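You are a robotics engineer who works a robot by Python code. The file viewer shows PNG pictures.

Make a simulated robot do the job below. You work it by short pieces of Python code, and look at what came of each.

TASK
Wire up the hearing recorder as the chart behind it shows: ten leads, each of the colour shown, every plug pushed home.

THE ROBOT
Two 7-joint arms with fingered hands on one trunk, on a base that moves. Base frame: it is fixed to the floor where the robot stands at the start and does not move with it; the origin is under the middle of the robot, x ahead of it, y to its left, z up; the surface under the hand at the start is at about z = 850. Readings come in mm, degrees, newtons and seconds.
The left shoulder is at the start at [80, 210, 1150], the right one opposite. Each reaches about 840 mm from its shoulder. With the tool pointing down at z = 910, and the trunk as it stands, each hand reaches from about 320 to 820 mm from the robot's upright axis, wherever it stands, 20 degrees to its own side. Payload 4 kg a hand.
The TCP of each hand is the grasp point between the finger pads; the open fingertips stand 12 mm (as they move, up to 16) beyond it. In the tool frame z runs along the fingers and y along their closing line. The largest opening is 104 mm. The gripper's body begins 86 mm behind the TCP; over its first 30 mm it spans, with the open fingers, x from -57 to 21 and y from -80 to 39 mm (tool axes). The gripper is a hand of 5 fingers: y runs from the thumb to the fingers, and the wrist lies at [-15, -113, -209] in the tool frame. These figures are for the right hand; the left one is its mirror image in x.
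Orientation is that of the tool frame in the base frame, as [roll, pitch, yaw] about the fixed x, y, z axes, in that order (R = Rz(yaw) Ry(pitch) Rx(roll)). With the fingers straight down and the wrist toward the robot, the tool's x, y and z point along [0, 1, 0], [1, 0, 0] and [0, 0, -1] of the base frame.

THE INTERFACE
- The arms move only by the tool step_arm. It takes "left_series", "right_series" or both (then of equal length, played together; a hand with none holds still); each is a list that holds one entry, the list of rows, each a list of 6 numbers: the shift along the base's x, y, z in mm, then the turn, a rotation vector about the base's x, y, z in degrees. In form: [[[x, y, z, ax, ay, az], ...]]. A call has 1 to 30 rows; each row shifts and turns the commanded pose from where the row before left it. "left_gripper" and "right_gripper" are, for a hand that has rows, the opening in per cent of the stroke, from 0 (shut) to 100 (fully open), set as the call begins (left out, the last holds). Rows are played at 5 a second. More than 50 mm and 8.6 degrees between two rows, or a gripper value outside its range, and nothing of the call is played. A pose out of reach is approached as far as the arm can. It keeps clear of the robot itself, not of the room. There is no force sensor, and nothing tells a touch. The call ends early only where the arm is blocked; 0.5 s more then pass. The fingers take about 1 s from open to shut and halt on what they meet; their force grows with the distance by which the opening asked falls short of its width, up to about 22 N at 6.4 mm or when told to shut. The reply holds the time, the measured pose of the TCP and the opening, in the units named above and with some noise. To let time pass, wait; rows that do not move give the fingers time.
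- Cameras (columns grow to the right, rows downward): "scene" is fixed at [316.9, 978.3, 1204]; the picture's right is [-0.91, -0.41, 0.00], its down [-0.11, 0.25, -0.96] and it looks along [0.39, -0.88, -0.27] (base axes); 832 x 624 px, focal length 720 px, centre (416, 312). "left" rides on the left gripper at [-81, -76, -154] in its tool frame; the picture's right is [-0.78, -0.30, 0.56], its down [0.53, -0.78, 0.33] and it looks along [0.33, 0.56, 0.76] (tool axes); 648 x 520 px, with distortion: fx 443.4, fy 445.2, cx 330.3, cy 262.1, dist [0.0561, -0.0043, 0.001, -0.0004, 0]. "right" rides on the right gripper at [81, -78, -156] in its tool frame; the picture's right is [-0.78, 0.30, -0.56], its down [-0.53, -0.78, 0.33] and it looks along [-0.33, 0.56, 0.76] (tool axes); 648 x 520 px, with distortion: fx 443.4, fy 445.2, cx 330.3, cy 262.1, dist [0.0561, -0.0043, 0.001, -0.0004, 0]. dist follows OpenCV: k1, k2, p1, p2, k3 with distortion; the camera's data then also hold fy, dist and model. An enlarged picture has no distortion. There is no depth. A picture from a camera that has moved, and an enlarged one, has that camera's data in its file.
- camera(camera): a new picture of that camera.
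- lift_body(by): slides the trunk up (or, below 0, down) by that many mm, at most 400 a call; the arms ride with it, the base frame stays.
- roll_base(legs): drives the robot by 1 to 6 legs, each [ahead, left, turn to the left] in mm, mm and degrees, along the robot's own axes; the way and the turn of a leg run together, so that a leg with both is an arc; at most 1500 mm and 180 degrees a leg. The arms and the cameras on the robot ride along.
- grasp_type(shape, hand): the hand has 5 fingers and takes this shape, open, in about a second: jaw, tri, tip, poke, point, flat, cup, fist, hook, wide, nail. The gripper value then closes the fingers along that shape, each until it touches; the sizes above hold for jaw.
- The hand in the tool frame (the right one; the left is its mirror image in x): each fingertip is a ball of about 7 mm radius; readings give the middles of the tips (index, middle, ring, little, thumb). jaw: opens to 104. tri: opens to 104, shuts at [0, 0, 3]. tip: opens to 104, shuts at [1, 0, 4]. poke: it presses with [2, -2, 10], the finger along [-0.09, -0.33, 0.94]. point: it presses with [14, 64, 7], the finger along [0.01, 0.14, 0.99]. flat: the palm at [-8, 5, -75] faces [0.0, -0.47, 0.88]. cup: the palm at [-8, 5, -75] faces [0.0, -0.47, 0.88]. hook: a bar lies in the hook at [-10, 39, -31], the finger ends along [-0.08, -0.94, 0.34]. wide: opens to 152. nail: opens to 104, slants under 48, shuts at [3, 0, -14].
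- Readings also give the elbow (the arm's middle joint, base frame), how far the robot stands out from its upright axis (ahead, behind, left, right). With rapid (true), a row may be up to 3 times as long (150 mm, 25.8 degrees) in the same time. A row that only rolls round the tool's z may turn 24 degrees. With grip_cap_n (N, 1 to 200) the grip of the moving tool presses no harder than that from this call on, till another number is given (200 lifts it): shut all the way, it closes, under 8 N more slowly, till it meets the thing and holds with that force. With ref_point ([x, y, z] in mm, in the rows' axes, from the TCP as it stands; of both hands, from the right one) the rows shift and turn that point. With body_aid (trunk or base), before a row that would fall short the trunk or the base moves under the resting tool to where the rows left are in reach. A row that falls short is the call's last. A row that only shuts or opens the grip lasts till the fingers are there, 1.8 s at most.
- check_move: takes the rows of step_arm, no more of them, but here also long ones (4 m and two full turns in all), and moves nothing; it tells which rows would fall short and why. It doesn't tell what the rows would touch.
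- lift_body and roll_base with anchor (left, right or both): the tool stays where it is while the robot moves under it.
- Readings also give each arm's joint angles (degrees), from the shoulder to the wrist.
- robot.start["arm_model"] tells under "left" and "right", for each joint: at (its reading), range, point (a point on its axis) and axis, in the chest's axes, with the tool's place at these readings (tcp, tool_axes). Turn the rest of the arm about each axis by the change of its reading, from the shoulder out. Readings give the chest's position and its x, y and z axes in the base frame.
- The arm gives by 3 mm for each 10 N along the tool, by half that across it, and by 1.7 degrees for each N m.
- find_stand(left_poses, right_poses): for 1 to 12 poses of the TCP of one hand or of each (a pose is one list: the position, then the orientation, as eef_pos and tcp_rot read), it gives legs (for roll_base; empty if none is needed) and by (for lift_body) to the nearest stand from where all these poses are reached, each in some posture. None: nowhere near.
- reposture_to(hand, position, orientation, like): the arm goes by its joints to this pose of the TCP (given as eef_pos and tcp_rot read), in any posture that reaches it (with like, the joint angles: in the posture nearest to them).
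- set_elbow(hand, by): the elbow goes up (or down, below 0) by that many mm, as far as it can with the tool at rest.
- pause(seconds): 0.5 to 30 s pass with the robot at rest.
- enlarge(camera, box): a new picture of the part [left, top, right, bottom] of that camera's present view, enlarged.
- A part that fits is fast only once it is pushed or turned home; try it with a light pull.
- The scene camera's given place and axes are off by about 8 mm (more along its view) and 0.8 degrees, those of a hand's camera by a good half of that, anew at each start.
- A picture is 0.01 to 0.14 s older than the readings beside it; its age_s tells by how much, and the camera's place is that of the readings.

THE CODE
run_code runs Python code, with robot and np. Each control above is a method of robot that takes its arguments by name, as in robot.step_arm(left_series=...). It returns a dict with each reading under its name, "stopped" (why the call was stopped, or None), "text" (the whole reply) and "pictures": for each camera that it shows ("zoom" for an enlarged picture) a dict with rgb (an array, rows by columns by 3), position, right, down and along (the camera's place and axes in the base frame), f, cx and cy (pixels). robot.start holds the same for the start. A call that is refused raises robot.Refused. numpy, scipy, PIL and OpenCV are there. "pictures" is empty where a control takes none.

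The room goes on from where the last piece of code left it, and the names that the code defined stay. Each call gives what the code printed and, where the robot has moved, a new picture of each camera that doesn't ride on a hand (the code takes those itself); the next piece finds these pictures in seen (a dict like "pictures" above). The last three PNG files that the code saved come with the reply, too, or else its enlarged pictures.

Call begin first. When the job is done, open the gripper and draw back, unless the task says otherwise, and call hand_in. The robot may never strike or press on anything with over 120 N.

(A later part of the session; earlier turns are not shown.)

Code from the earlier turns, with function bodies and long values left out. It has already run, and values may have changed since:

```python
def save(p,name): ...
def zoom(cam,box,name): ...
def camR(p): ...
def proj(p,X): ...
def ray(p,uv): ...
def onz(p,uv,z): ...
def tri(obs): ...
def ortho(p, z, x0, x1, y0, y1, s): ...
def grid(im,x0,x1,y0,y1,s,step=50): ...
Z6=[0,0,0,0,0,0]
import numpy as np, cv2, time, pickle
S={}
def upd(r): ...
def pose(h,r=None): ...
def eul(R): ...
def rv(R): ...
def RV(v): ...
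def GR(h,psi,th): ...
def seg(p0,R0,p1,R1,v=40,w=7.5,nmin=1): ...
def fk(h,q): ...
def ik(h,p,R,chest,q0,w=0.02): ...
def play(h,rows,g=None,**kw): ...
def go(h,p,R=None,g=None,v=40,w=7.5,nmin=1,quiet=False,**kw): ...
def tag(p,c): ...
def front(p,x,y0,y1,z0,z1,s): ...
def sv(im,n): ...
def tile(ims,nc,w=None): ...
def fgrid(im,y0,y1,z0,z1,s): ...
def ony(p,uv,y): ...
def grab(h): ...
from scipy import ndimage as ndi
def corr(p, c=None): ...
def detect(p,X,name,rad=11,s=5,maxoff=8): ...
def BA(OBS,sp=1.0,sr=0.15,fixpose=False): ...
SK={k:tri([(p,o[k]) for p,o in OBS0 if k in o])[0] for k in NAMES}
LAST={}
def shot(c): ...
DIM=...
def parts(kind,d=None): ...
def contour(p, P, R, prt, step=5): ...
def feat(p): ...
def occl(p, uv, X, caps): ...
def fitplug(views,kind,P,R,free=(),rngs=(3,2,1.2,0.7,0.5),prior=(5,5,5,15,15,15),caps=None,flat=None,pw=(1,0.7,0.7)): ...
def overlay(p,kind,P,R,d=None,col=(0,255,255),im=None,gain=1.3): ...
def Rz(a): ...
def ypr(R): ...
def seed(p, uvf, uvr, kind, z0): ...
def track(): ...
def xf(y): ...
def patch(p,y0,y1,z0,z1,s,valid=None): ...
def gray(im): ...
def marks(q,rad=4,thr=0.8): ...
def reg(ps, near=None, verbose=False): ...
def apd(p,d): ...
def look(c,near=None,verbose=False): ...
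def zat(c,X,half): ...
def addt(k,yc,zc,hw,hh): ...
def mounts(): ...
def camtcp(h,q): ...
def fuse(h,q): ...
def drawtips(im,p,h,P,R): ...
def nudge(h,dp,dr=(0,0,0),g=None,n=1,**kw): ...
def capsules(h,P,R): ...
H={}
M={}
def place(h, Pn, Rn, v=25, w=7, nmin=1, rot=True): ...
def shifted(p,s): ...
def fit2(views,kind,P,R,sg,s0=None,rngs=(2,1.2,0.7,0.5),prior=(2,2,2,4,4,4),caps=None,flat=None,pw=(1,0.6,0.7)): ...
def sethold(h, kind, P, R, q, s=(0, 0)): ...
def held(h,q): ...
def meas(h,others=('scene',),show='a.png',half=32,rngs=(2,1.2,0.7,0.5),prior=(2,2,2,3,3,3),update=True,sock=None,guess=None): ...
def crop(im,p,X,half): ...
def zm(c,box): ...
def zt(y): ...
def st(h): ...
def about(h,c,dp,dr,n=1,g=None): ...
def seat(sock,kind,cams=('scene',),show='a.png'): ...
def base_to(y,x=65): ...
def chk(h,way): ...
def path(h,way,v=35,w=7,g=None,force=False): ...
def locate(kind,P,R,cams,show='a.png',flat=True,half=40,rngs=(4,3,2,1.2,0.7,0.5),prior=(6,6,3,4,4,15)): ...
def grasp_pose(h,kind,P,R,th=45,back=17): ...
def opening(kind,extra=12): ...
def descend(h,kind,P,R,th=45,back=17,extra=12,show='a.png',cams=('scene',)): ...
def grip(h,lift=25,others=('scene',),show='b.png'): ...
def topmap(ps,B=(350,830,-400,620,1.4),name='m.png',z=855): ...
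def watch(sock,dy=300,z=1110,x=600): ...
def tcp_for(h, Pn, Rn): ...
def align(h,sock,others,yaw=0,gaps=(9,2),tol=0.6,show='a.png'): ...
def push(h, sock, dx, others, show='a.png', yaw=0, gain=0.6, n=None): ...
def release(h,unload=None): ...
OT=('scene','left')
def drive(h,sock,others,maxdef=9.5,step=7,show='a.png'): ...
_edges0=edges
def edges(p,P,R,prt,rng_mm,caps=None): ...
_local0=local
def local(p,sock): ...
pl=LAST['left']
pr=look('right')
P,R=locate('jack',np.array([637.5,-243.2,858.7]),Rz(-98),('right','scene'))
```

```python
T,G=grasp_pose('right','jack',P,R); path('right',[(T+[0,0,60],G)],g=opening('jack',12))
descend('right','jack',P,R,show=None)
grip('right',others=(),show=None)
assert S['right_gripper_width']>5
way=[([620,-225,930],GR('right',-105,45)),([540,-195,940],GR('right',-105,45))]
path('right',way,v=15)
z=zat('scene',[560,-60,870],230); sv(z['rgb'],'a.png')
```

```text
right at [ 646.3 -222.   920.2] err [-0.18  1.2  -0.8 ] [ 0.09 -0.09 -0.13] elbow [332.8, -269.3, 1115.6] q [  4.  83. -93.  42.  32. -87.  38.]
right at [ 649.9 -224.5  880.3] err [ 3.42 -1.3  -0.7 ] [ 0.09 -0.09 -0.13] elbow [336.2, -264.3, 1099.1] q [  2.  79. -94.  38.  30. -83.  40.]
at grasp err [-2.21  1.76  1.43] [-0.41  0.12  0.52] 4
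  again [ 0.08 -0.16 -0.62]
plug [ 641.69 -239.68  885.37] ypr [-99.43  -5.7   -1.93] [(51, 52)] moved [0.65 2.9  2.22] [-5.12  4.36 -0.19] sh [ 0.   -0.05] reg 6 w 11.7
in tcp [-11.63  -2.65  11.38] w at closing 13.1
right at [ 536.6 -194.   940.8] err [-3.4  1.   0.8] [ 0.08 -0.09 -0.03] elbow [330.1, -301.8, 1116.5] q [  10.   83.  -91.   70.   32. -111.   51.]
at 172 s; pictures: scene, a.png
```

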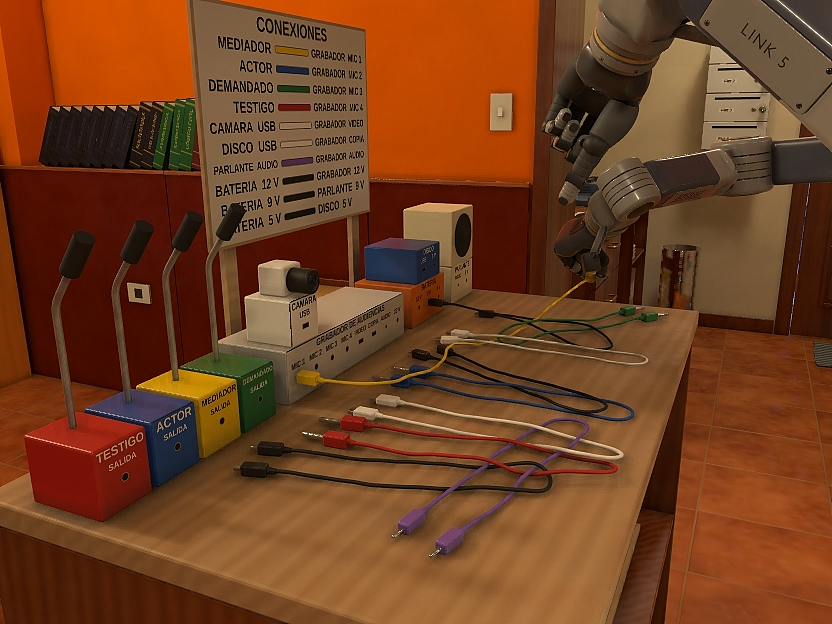

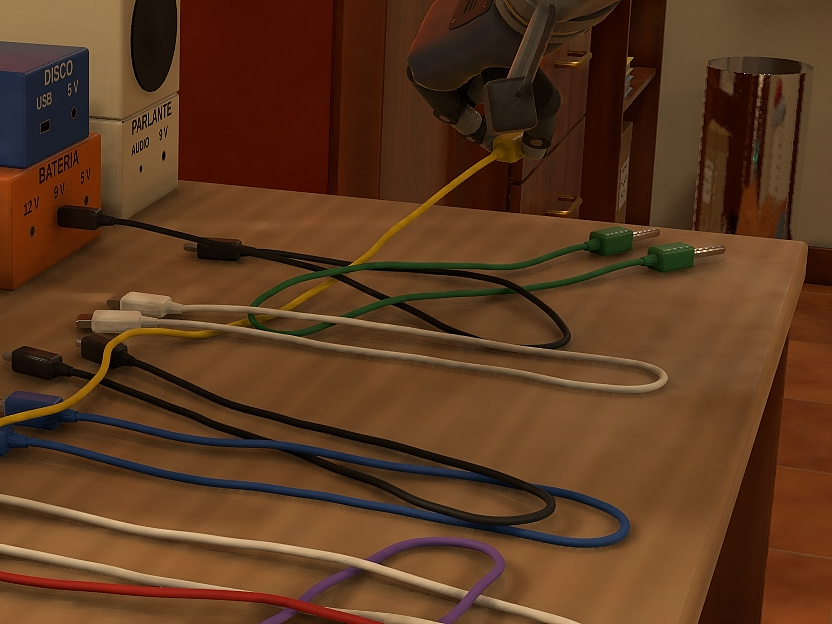

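```python
z=zat('scene',[620,-80,870],90); pr=look('right'); pl=look('left'); zl=zat('left',[610,-90,870],110)
sv(tile([np.clip(z['rgb']*1.4,0,255).astype('uint8'),zl['rgb'],pr['rgb']],3,600),'a.png'); print(S['right_gripper_width'],S['right_fingertips'])
```

```text
11.6 [[0.5, 12.1, 4.1], [-7.7, -3.3, -58.7], [-25.4, -5.1, -65.5], [-36.8, -5.0, -71.2], [0.9, -13.6, 1.9]]
at 172 s; pictures: a.png
```

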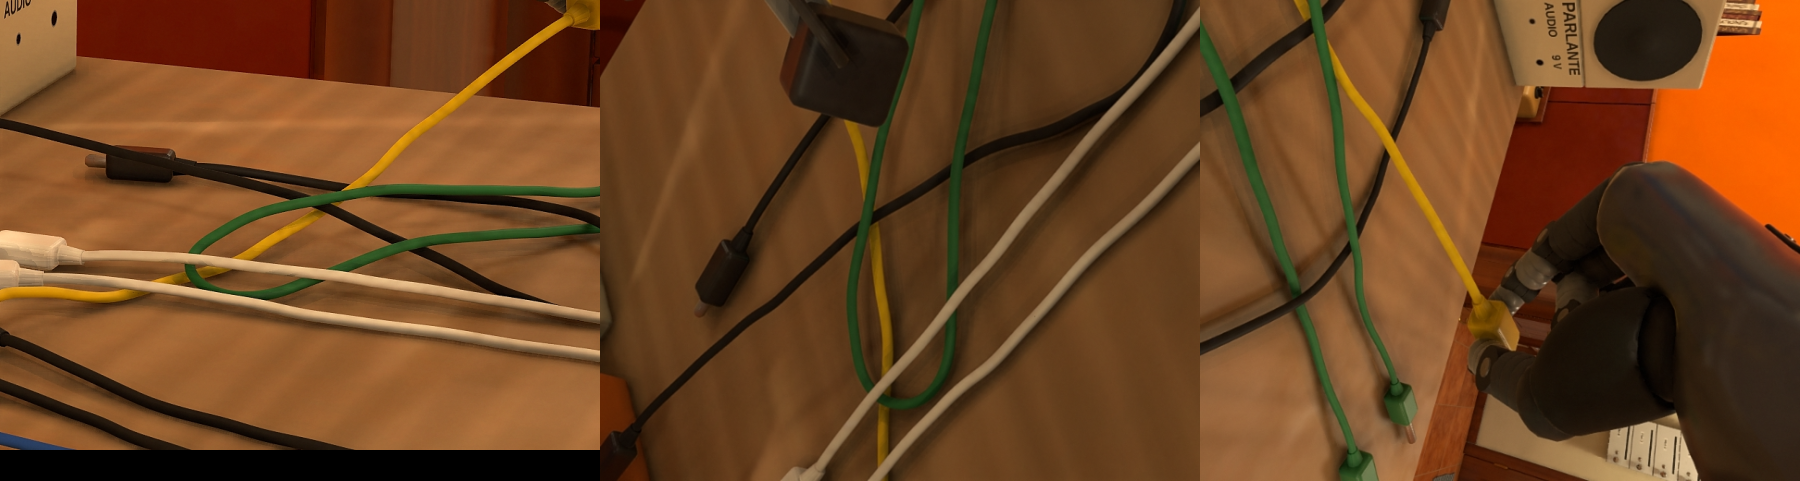

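```python
def putdown(h,Pn,psi,show=None,above=35):
    kind=H[h]['kind']
    meas(h,(),show=None,prior=(3,3,3,6,6,6),rngs=(3,2,1.2,0.7,0.5))
    Pn=np.array([Pn[0],Pn[1],zt(Pn[1])+DIM[kind]['H']/2+0.8]); T,G=tcp_for(h,Pn,Rz(psi))
    T[2]=max(T[2],zt(T[1])+9.2)
    path(h,[(T+[0,0,above],G),(T+[0,0,8],G)],v=20)
    q=look(h,Pn); Pt,Rt=fuse(h,q); nudge(h,T-Pt,n=2)
    play(h,[Z6]*4,g=opening(kind,9))
    nudge(h,[0,0,15],n=2); nudge(h,[0,0,45],n=2)
    return Pn,Rz(psi)
path('right',[([620,-225,925],GR('right',-100,45)),([665,-228,905],GR('right',-95,45))],v=15)
PY=putdown('right',[668,-245],-92)
path('right',[([560,-230,1020],GR('right',-100,30))])
pr=look('right'); z=zat('scene',[600,-130,870],170); sv(np.clip(z['rgb']*1.3,0,255),'a.png'); sv(pr['rgb'],'b.png')
```

```text
right at [ 667.3 -229.2  903.3] err [ 2.3 -1.2 -1.7] [-0.11 -0.06 -0.43] elbow [333.1, -273.2, 1114.1] q [  4.  82. -94.  39.  32. -80.  35.]
plug [ 664.31 -245.87  903.73] ypr [-94.05  -7.93  -2.03] [(43, 43)] moved [ 0.79 -1.09  0.25] [-2.47  0.34  1.96] sh [-0.01  0.  ] reg 5 w 9.9
right at [ 671.1 -229.7  869.6] err [-0.08 -1.58  0.31] [ 0.21  0.33 -0.01] elbow [325.2, -293.7, 1089.6] q [  9.  78. -92.  43.  31. -73.  39.]
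right at [ 561.3 -231.  1023.6] err [ 1.3 -1.   3.6] [-0.36 -0.29  0.3 ] elbow [304.7, -372.4, 1162.1] q [  24.   92.  -80.   78.   42. -102.   44.]
at 182 s; pictures: scene, a.png, b.png
```

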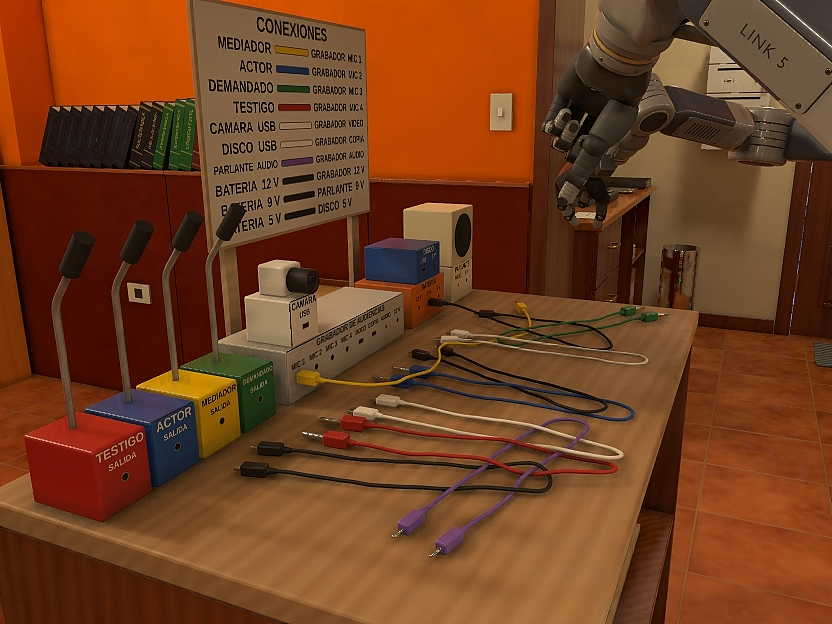

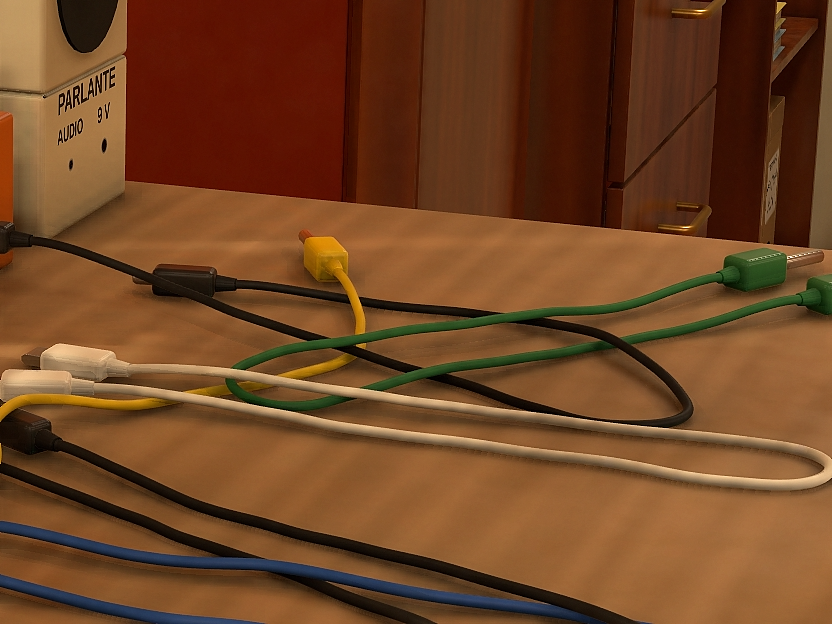

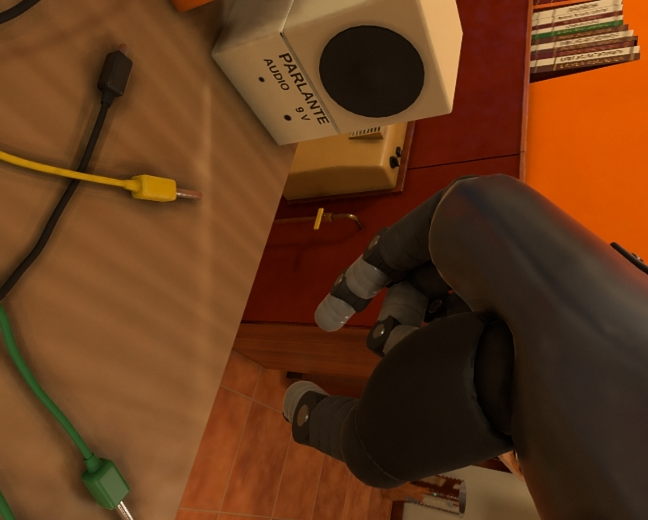

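```python
P,R,l=seed(z,(822,256),(722,277),'jack',zt(-300)); print(P,ypr(R),l)
P=onz(pr,(116,497),858.8); R=Rz(-131); print(P)
P,R=locate('jack',P,R,('right','scene'))
T,G=grasp_pose('right','jack',P,R); print(chk('right',[(T+[0,0,60],G),(T,G)]))
```

```text
[ 483.76 -311.6   858.81] [-122.56    0.      0.  ] 65.03816639811657
[ 484.76 -307.8   858.8 ]
plug [ 484.37 -307.71  859.62] [-122.09    0.12   -0.96] [(123, 126), (108, 138)] sh [-0.55  0.11 -0.1  -0.4 ] above table 0.8
True
at 182 s; pictures: scene, a.png
```

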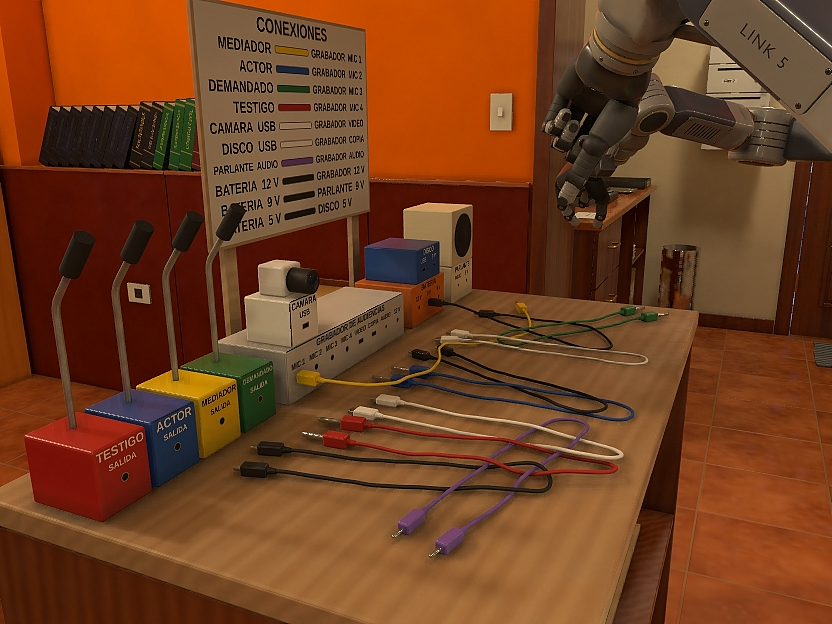

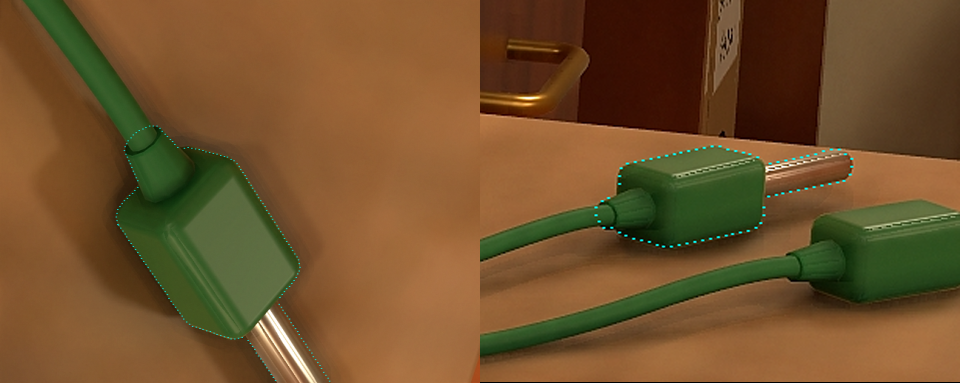

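```python
path('right',[(T+[0,0,60],G)],g=opening('jack',12))
descend('right','jack',P,R,show=None)
grip('right',others=(),show=None)
assert S['right_gripper_width']>5
path('right',[([520,-260,1000],GR('right',-100,45)),([560,-180,1150],GR('right',-60,60)),([570,-120,1230],GR('right',-30,70))],v=20)
z=zat('scene',[560,-130,900],200); sv(np.clip(z['rgb']*1.3,0,255),'a.png')
```

```text
right at [ 494.7 -290.7  921.5] err [-1.93  1.79 -0.56] [ 0.17 -0.11 -0.41] elbow [306.1, -363.2, 1137.9] q [  22.   87. -101.   75.   46. -114.   65.]
right at [ 496.8 -292.1  880.2] err [ 0.17  0.39 -1.86] [-0.    0.    0.19] elbow [313.8, -356.8, 1129.5] q [  21.   85. -106.   72.   47. -108.   68.]
at grasp err [ 1.38 -0.14  0.42] [ 0.03 -0.04  0.1 ] 0
plug [ 484.94 -307.12  883.37] ypr [-121.18    0.     -2.21] [(43, 46)] moved [ 1.05  0.84 -0.1 ] [0.46 1.17 0.83] sh [-0.02 -0.04] reg 0 w 6.3
in tcp [-11.15  -3.23  15.51] w at closing 6.3
right at [ 569.1 -116.4 1230.8] err [-0.9  3.6  0.8] [-0.39  0.22  0.08] elbow [281.2, -395.9, 1221.4] q [ 31. 106. -67.  97.  44. -73. -15.]
at 193 s; pictures: scene, a.png
```

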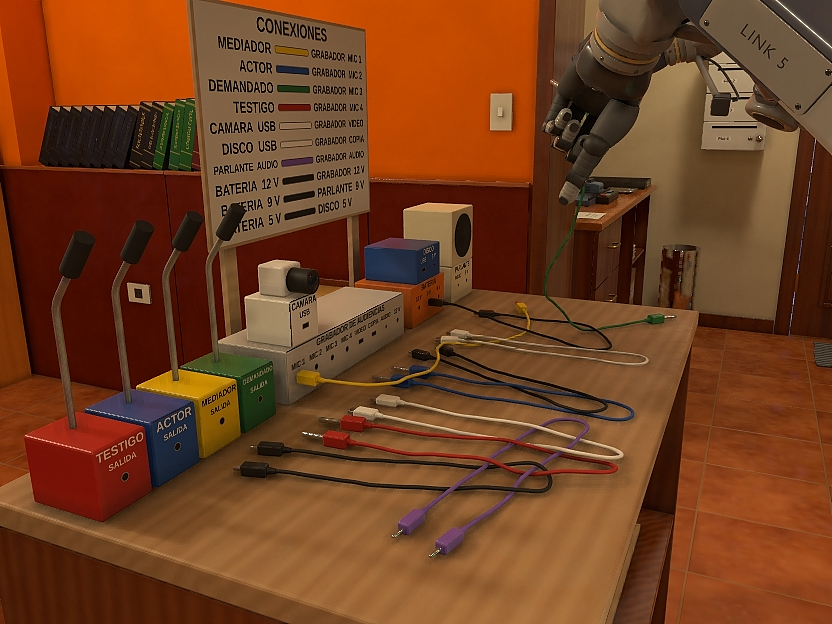

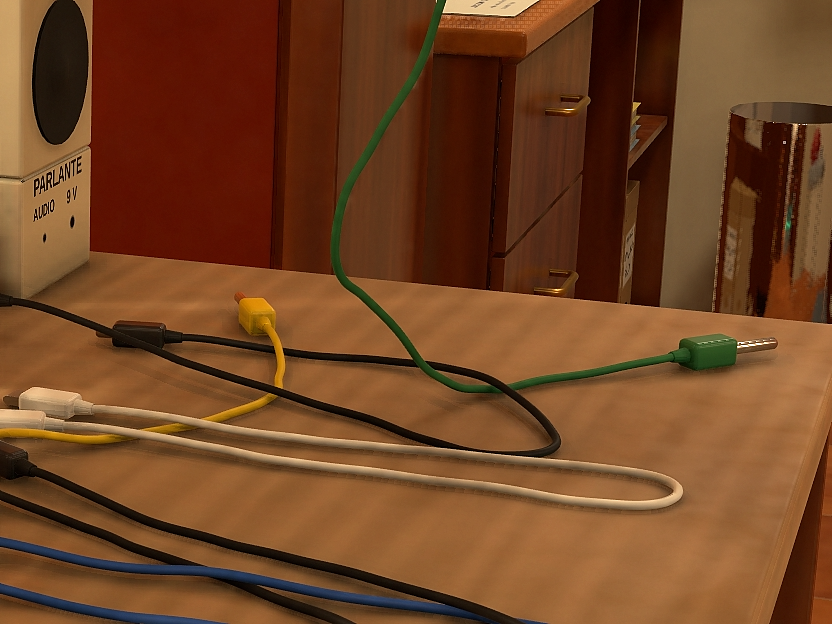

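```python
path('left',[([470,380,1200],GR('left',20,35))])
path('right',[([580,30,1170],GR('right',0,55)),([590,110,1100],GR('right',20,45))],v=20)
ims=[]
for y in (80,140,190):
    base_to(y,-40)
    ims.append(np.clip(zat('scene',[540,-150,880],150)['rgb']*1.3,0,255).astype('uint8'))
sv(tile(ims,3,560),'a.png'); print(pose('right')[0])
```

```text
left at [ 469.8  380.1 1199.3] err [-0.2  0.1 -0.7] [-0.38  0.07  0.17] elbow [128.7, 476.2, 1152.3] q [ 70.  93. -41.  75. 101. -93. -69.]
right at [ 590.9  108.9 1100. ] err [ 0.9 -1.1  0. ] [ 0.23 -0.02 -0.59] elbow [335.1, -270.9, 1136.5] q [  4.  88. -61.  58.  88. -59. -76.]
base [-37.7, 78.9, 0.0] None
base [-41.3, 140.0, 0.2] None
base [-42.0, 190.5, -0.2] None
[ 593.8  317.7 1099. ]
at 204 s; pictures: scene, a.png
```

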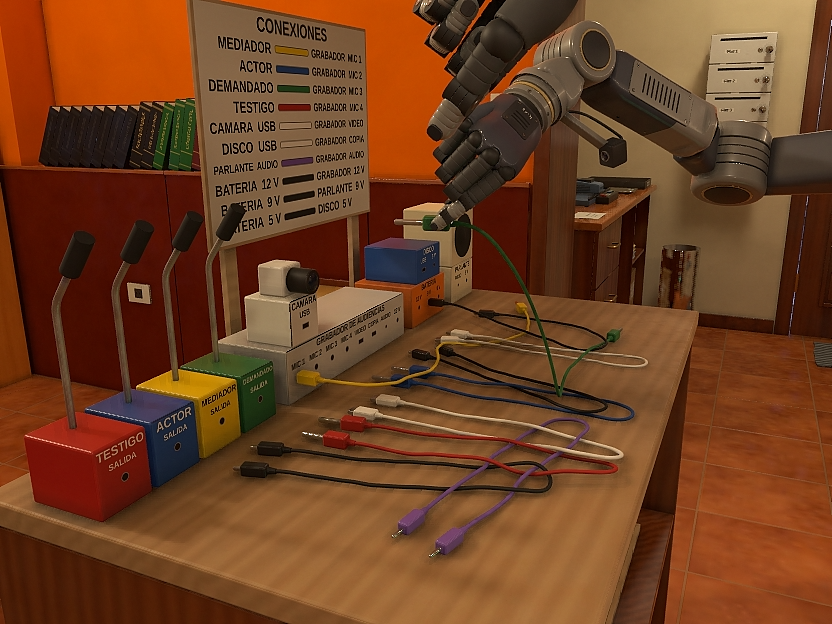

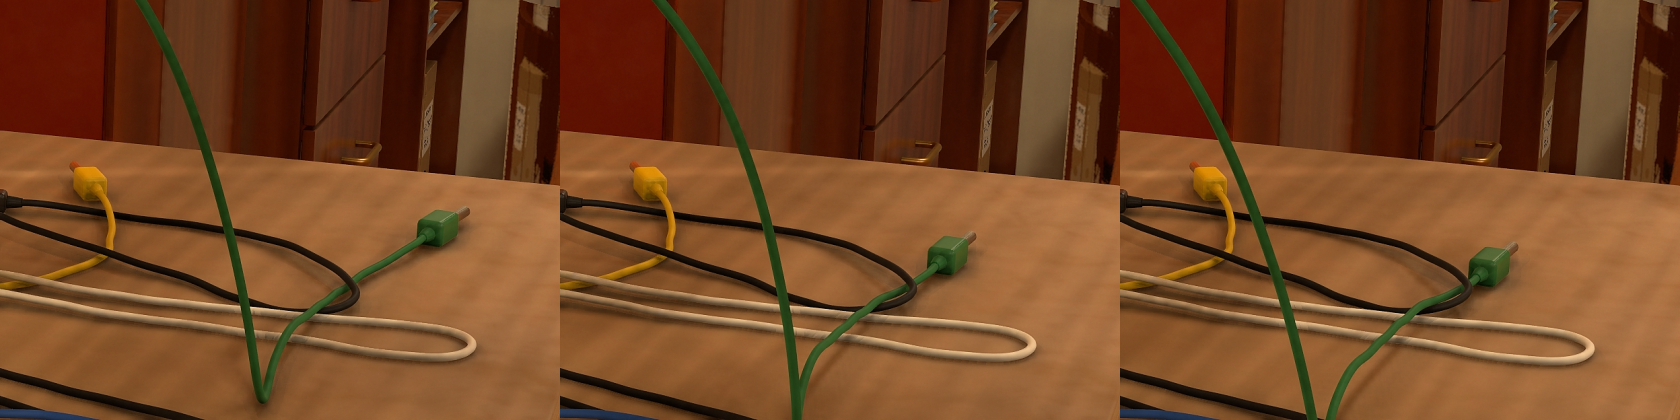

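```python
ims=[]
for y in (230,270,310):
    base_to(y,-40)
    ims.append(np.clip(zat('scene',[520,-100,870],130)['rgb']*1.3,0,255).astype('uint8'))
sv(tile(ims,3,560),'a.png'); print(pose('right')[0])
```

```text
base [-38.6, 229.4, -0.2] None
base [-39.1, 266.3, 0.0] None
base [-37.7, 314.7, 0.0] None
[ 594.6  446.2 1099.8]
at 209 s; pictures: scene, a.png
```

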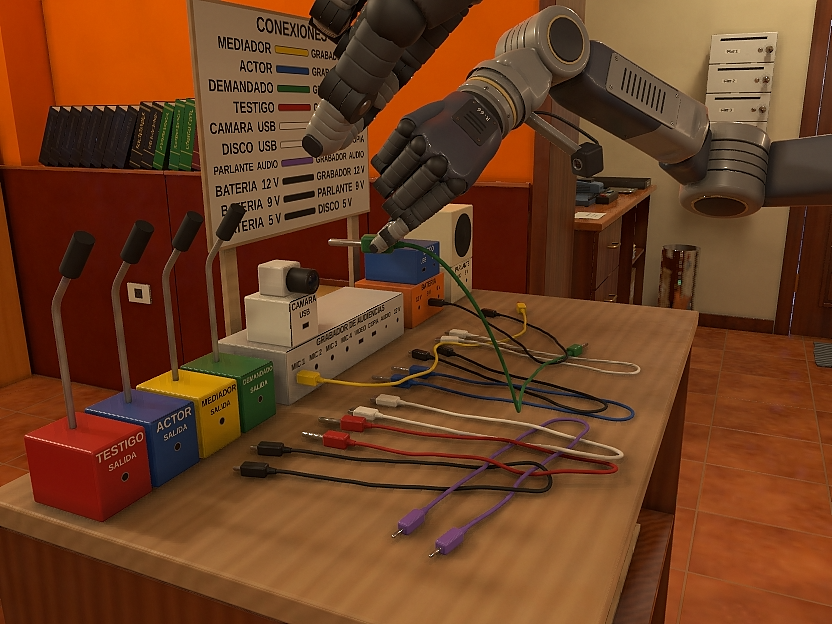

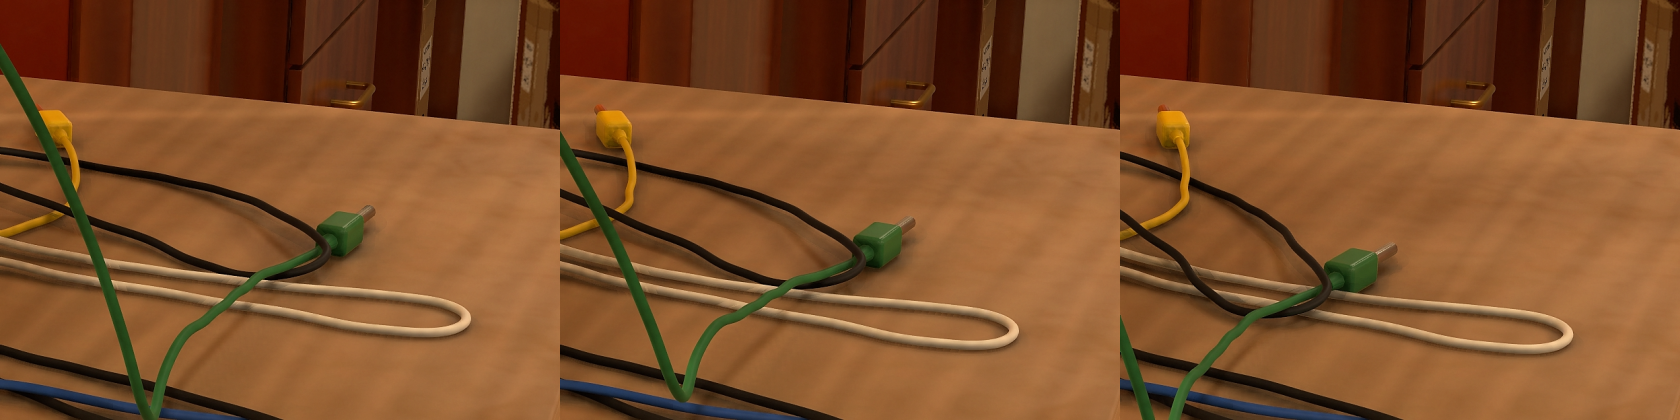

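```python
path('right',[([590,400,1200],GR('right',10,65))],v=20)
base_to(60,-40)
path('right',[([580,40,1330],GR('right',0,85)),([570,-60,1400],GR('right',0,95))],v=20)
ims=[np.clip(zat('scene',[560,-80,910],150)['rgb']*1.3,0,255).astype('uint8')]
for p in ([575,-75,1440],[590,-90,1480]):
    path('right',[(p,GR('right',0,100))],v=12)
    ims.append(np.clip(zat('scene',[560,-80,910],150)['rgb']*1.3,0,255).astype('uint8'))
sv(tile(ims,3,560),'a.png')
```

```text
right at [ 587.5  397.  1198.6] err [-2.5 -3.  -1.4] [ 0.14 -0.08  0.17] elbow [324.3, 7.7, 1154.0] q [ 15.  93. -61.  79.  70. -50. -58.]
base [-38.0, 59.0, 0.2] None
right at [ 570.5  -66.8 1399.2] err [ 0.5 -6.8 -0.8] [-0.03  0.    0.2 ] elbow [256.8, -359.4, 1179.9] q [ 42.  98. -42.  89.  75. -46. -77.]
right at [ 575.4  -74.  1439.9] err [ 0.4  1.  -0.1] [ 0.23 -0.1  -0.28] elbow [259.3, -352.5, 1186.1] q [ 40. 100. -40.  84.  76. -44. -82.]
right at [ 589.3  -90.  1480.1] err [-0.7  0.   0.1] [-0.39 -0.09  0.27] elbow [269.1, -340.2, 1215.6] q [ 37. 105. -36.  73.  83. -47. -92.]
at 220 s; pictures: scene, a.png
```

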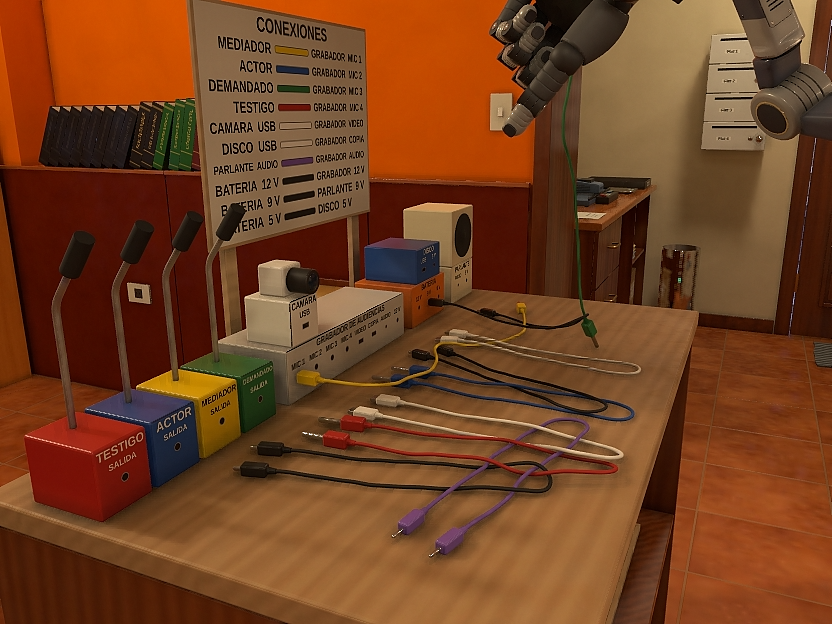

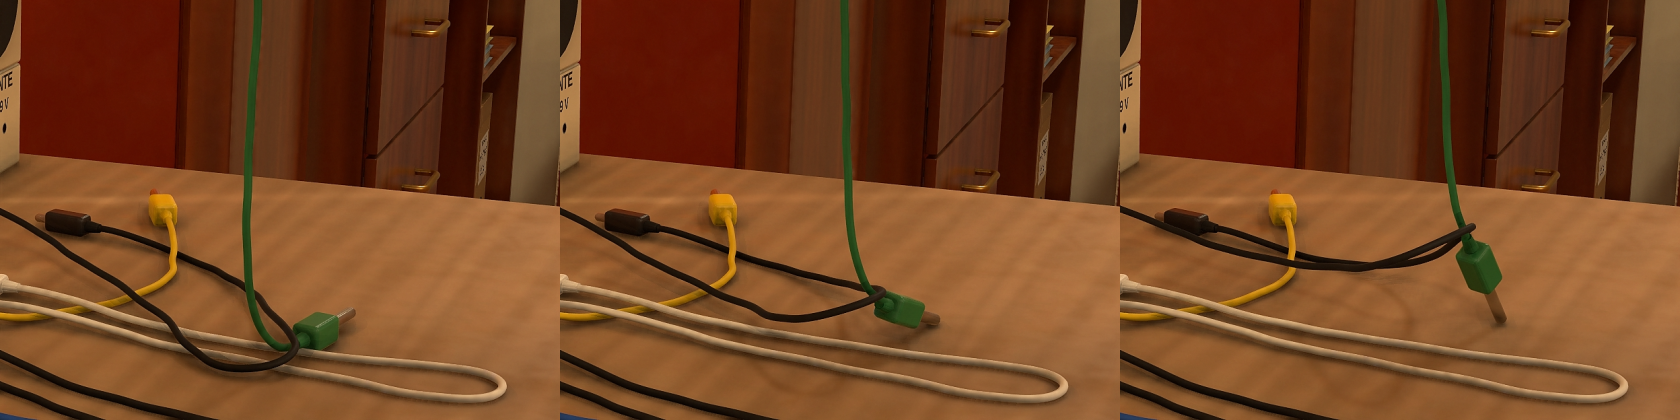

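```python
ims=[]
for p in ([640,-100,1500],[690,-110,1510],[730,-115,1530]):
    path('right',[(p,GR('right',0,100))],v=15)
    ims.append(np.clip(zat('scene',[620,-100,920],150)['rgb']*1.3,0,255).astype('uint8'))
sv(tile(ims,3,560),'a.png')
```

```text
right at [ 639.9 -100.1 1500.4] err [-0.1 -0.1  0.4] [0.15 0.2  0.21] elbow [290.3, -295.4, 1228.1] q [  28.  108.  -32.   55.   84.  -50. -105.]
right at [ 690.5 -109.1 1511.4] err [0.5 0.9 1.4] [ 0.39 -0.29 -0.17] elbow [305.0, -252.2, 1243.2] q [  19.  112.  -27.   36.   84.  -50. -121.]
CHECK right hand would fall short: row 1 (row 1: the arm would meet the robot's body; short by 43.0 mm and 0.0 degrees; the last pose is in reach with the trunk moved by 100.0 mm; with body_aid the robot looks for a place from which the rows are in reach)
Traceback (most recent call last):
  File "code56", line 4, in <module>
    path('right',[(p,GR('right',0,100))],v=15)
    ~~~~^^^^^^^^^^^^^^^^^^^^^^^^^^^^^^^^^^^^^^
RuntimeError: not in reach
at 223 s; pictures: scene, 517_zoom.png, 520_zoom.png
```

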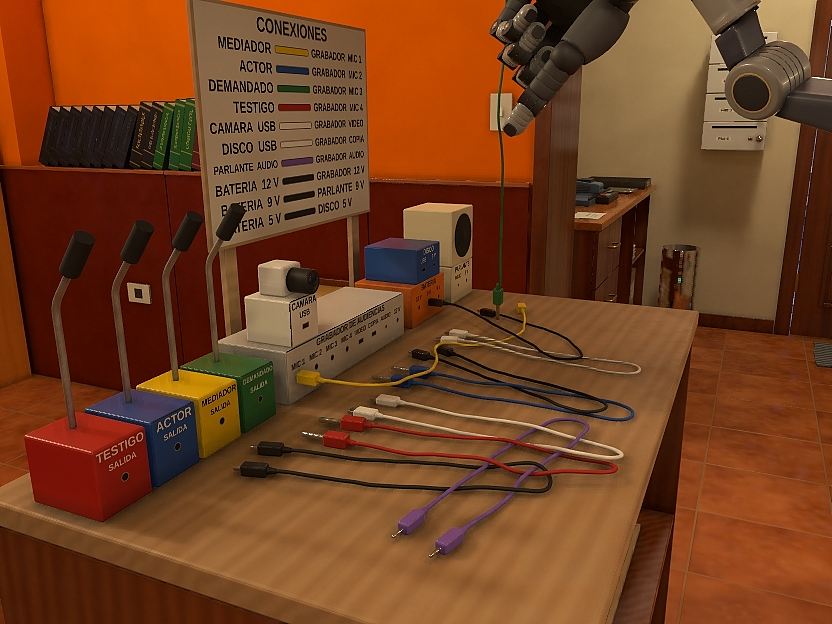

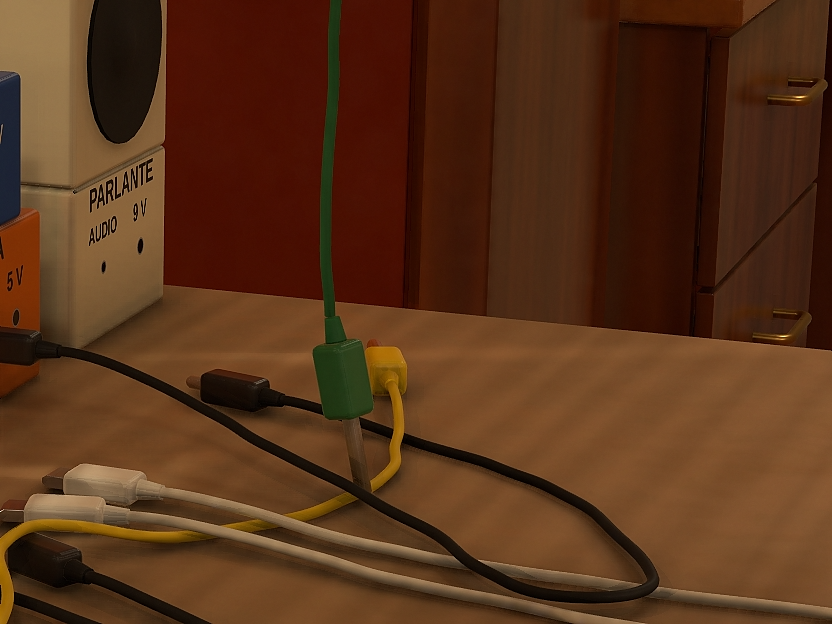

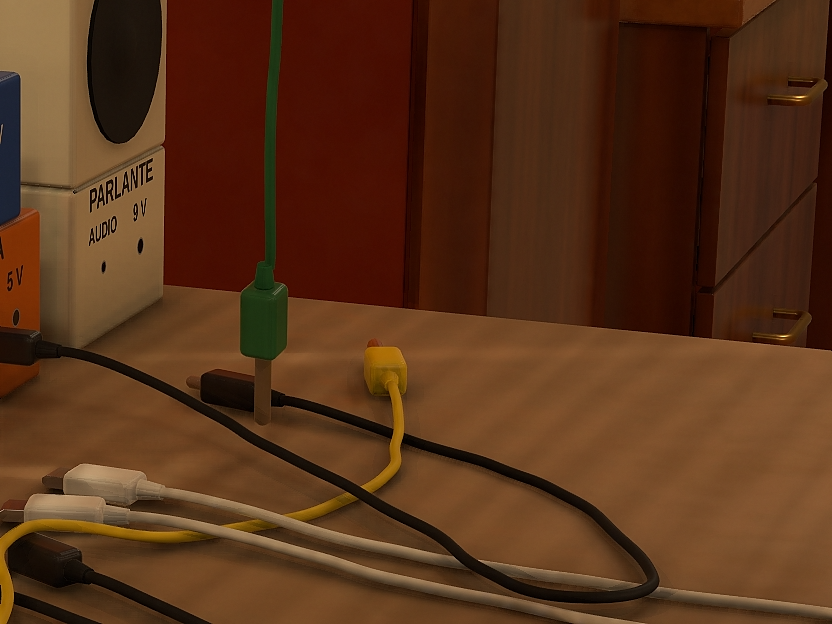

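```python
upd(robot.lift_body(by=50))
path('right',[([660,-150,1555],GR('right',0,100))],v=10)
base_to(-105,-40); upd(robot.pause(seconds=3))
print(pose('right')[0],S['chest position'])
ps=look('scene'); z=zat('scene',[610,-315,920],120); sv(z['rgb'],'a.png')
```

```text
right at [ 658.9 -151.2 1556.5] err [-1.1 -1.2  1.5] [-0.21 -0.3   0.28] elbow [295.6, -288.4, 1274.7] q [  27.  108.  -23.   44.   86.  -55. -118.]
base [-44.1, -101.2, 0.1] None
[ 656.9 -313.6 1554.9] [-39.2, -103.8, 1198.7]
at 234 s; pictures: scene, a.png
```

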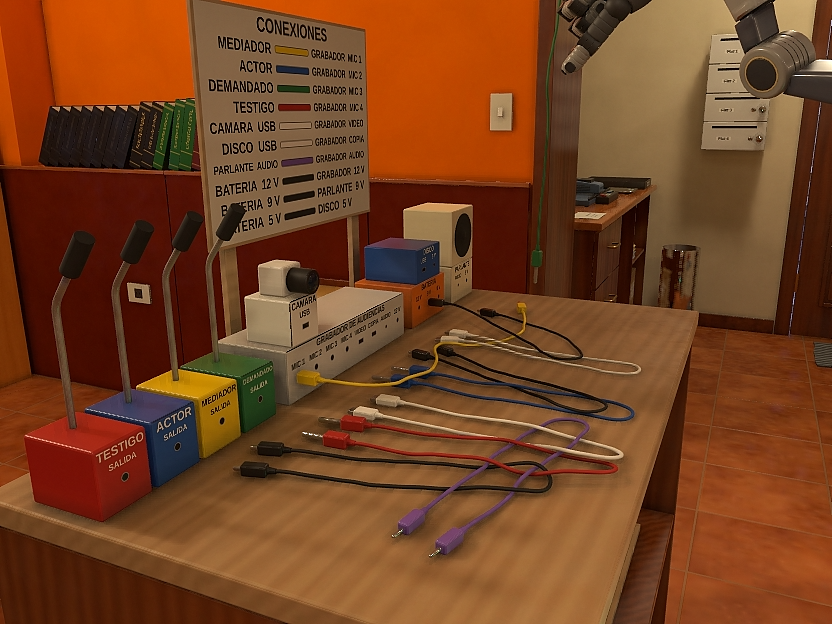

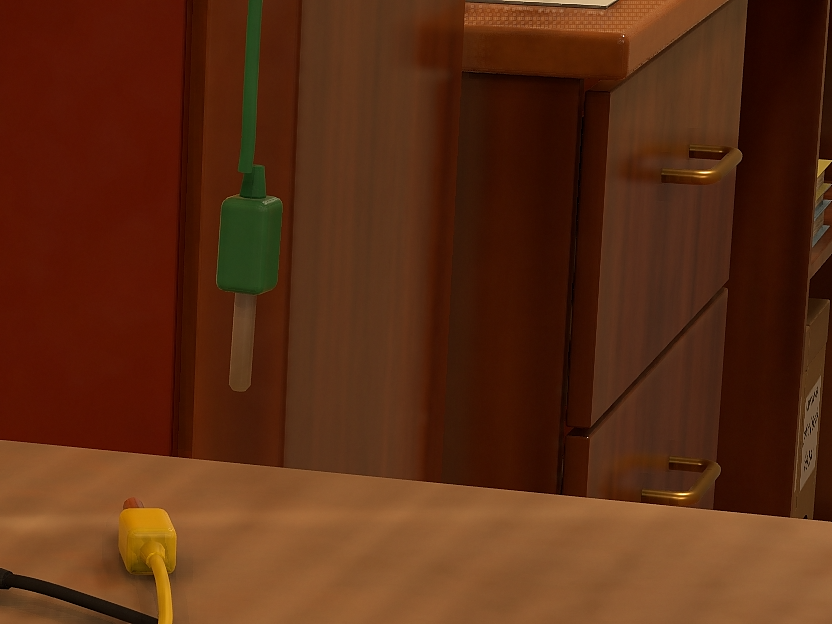

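```python
def findcol(p,col):
    hsv=cv2.cvtColor(p['rgb'],cv2.COLOR_RGB2HSV).astype(int); Hh,Ss,Vv=hsv[...,0],hsv[...,1],hsv[...,2]
    m={'green':(Hh>35)&(Hh<80)&(Ss>90)&(Vv>25),'yellow':(Hh>18)&(Hh<30)&(Ss>215)&(Vv>110),'purple':(Hh>140)&(Hh<172)&(Ss>70)&(Vv>50)}[col]
    dt=cv2.distanceTransform(m.astype('uint8'),cv2.DIST_L2,5); mm=dt>0.8*dt.max(); lab,n=ndi.label(mm); j,i=np.unravel_index(dt.argmax(),dt.shape)
    v,u=ndi.center_of_mass(lab==lab[j,i]); return (u,v),dt.max()
for i in range(6):
    z=zat('scene',[610,-315,950],110); uv,r=findcol(z,'green'); print(S['t'],ony(z,uv,-314),round(r,1),round(z['f']/1330*7.25,1))
    upd(robot.pause(seconds=0.5))
```

```text
233.7 [ 617.74 -314.    968.36] 26.0 23.5
237.0 [ 659.37 -314.    938.27] 30.0 23.5
237.8 [ 618.94 -314.    966.87] 26.0 23.5
238.4 [ 660.04 -314.    938.15] 30.0 23.5
239.1 [ 618.05 -314.    968.38] 26.0 23.5
239.8 [ 658.65 -314.    938.41] 30.0 23.5
at 241 s; pictures: scene, 537_zoom.png, 539_zoom.png, 541_zoom.png
```

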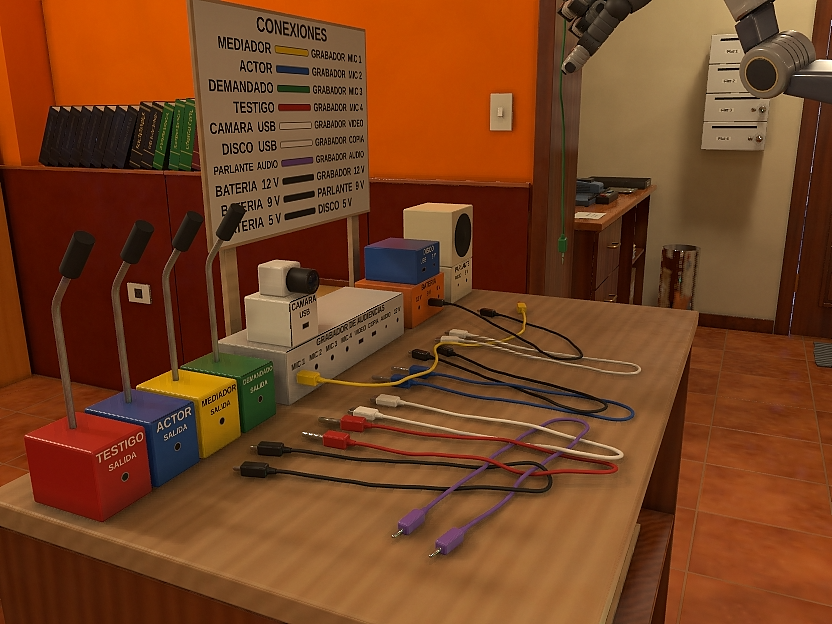

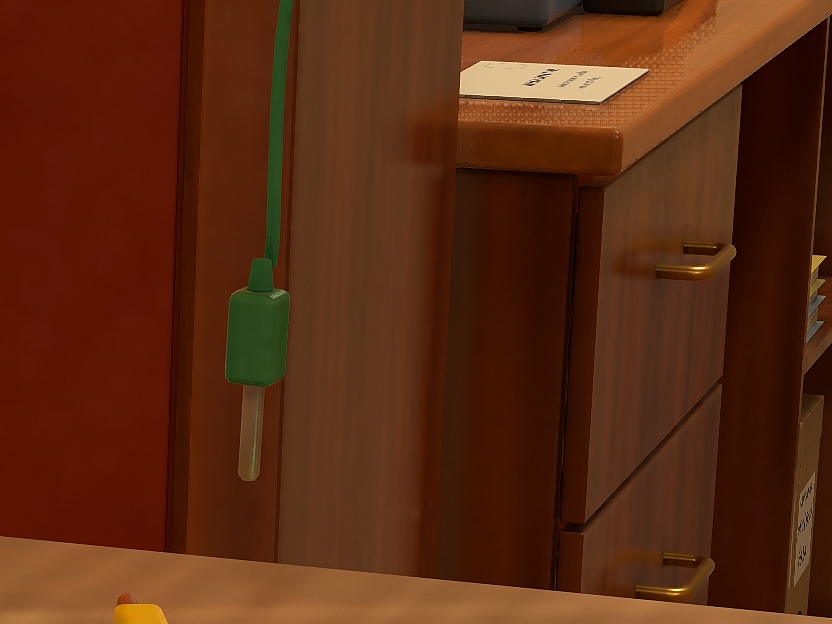

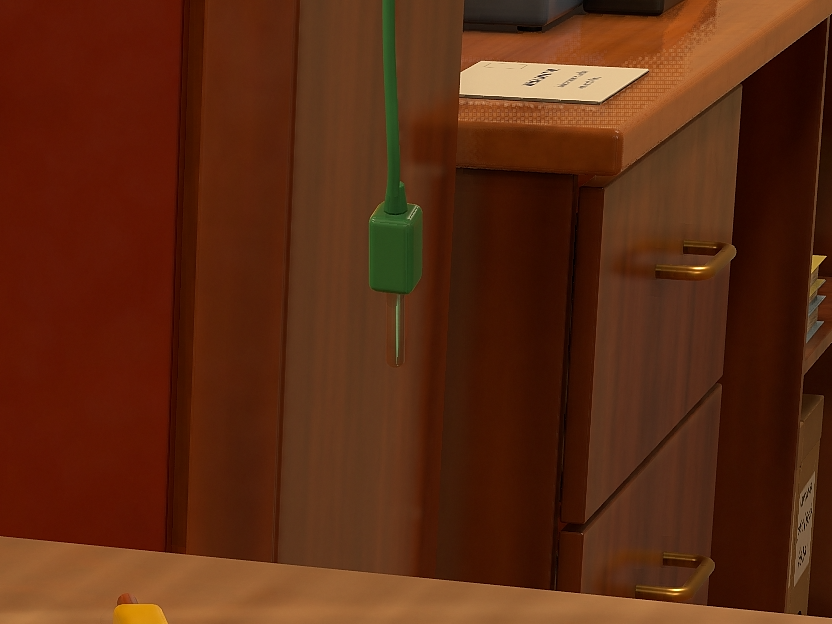

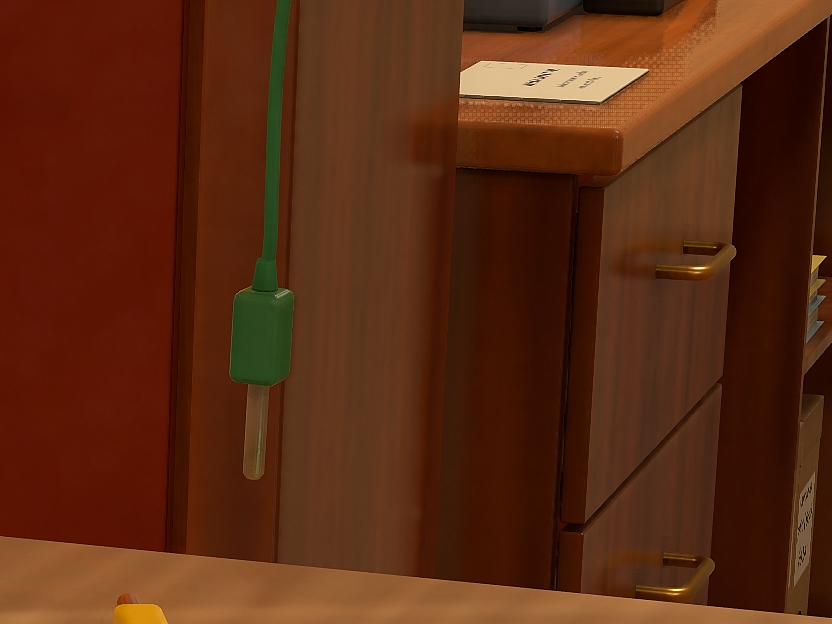

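```python
nudge('right',[-35,18,-45],n=14)
nudge('right',[0,0,-20],n=28)
upd(robot.pause(seconds=2)); print(pose('right')[0])
for i in range(2):
    z=zat('scene',[600,-295,900],110); uv,r=findcol(z,'green'); print(S['t'],ony(z,uv,-295))
    upd(robot.pause(seconds=0.5))
sv(z['rgb'],'a.png')
```

```text
[ 623.2 -295.8 1491.7]
254.0 [ 606.32 -295.    884.65]
254.5 [ 606.33 -295.    884.66]
at 255 s; pictures: scene, a.png
```

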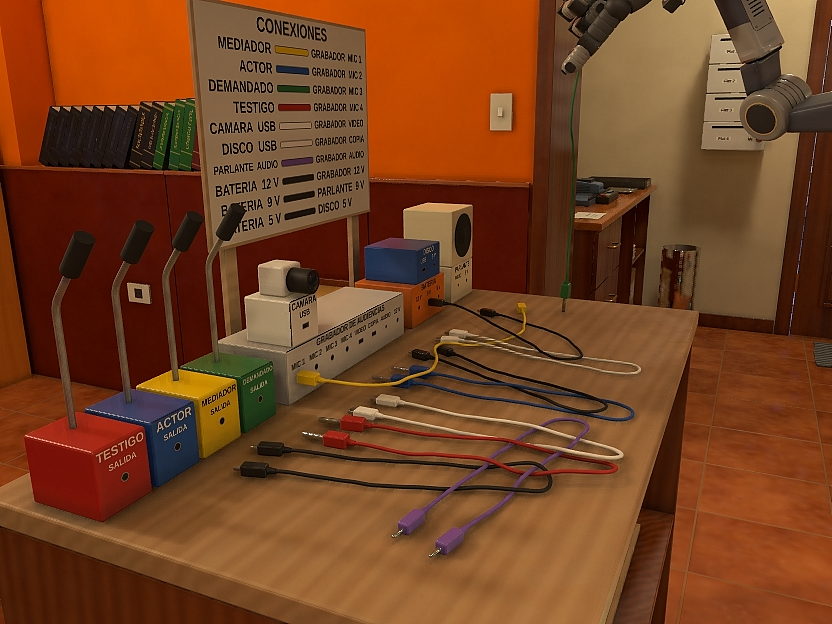

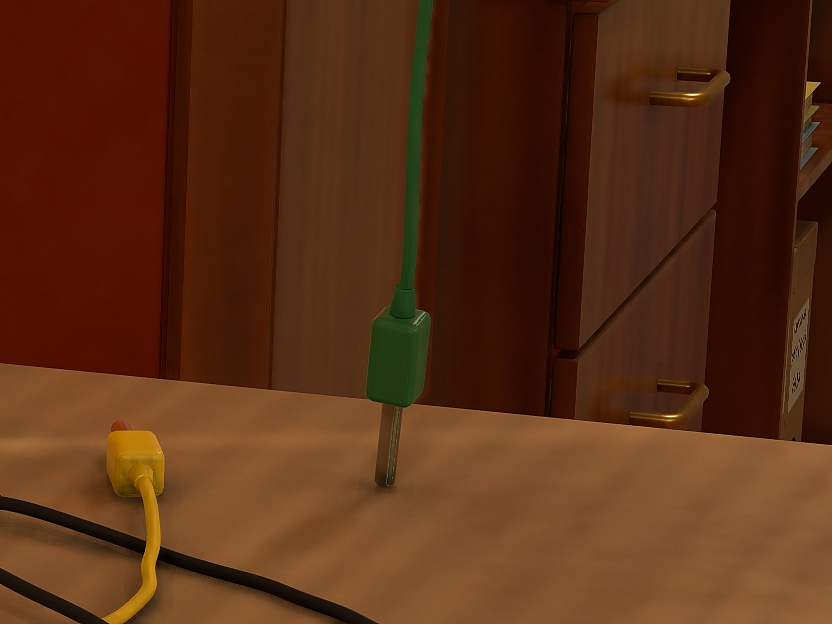

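```python
print(onz(z,(385,486),852))
way=[([555,-312,1420],GR('right',0,95)),([470,-322,1325],GR('right',-10,80)),([460,-180,1180],GR('right',-20,60)),([520,-190,1040],GR('right',-30,48))]
if chk('right',way):
    path('right',way[:2],v=15); sv(zat('scene',[520,-270,880],150)['rgb'],'b.png')
    path('right',way[2:],v=15); sv(zat('scene',[520,-270,880],150)['rgb'],'a.png')
```

```text
[ 601.76 -268.63  852.  ]
right at [ 468.6 -323.1 1323.7] err [-1.4 -1.1 -1.3] [-0.1   0.22 -0.09] elbow [200.9, -554.5, 1125.4] q [ 54.  80. -30. 115.  71. -74. -64.]
right at [ 521.3 -188.6 1040.6] err [1.3 1.4 0.6] [ 0.2  -0.58 -0.18] elbow [249.4, -468.7, 1054.3] q [ 32.  62. -71. 110.  24. -76. -14.]
at 264 s; pictures: scene, b.png, a.png
```

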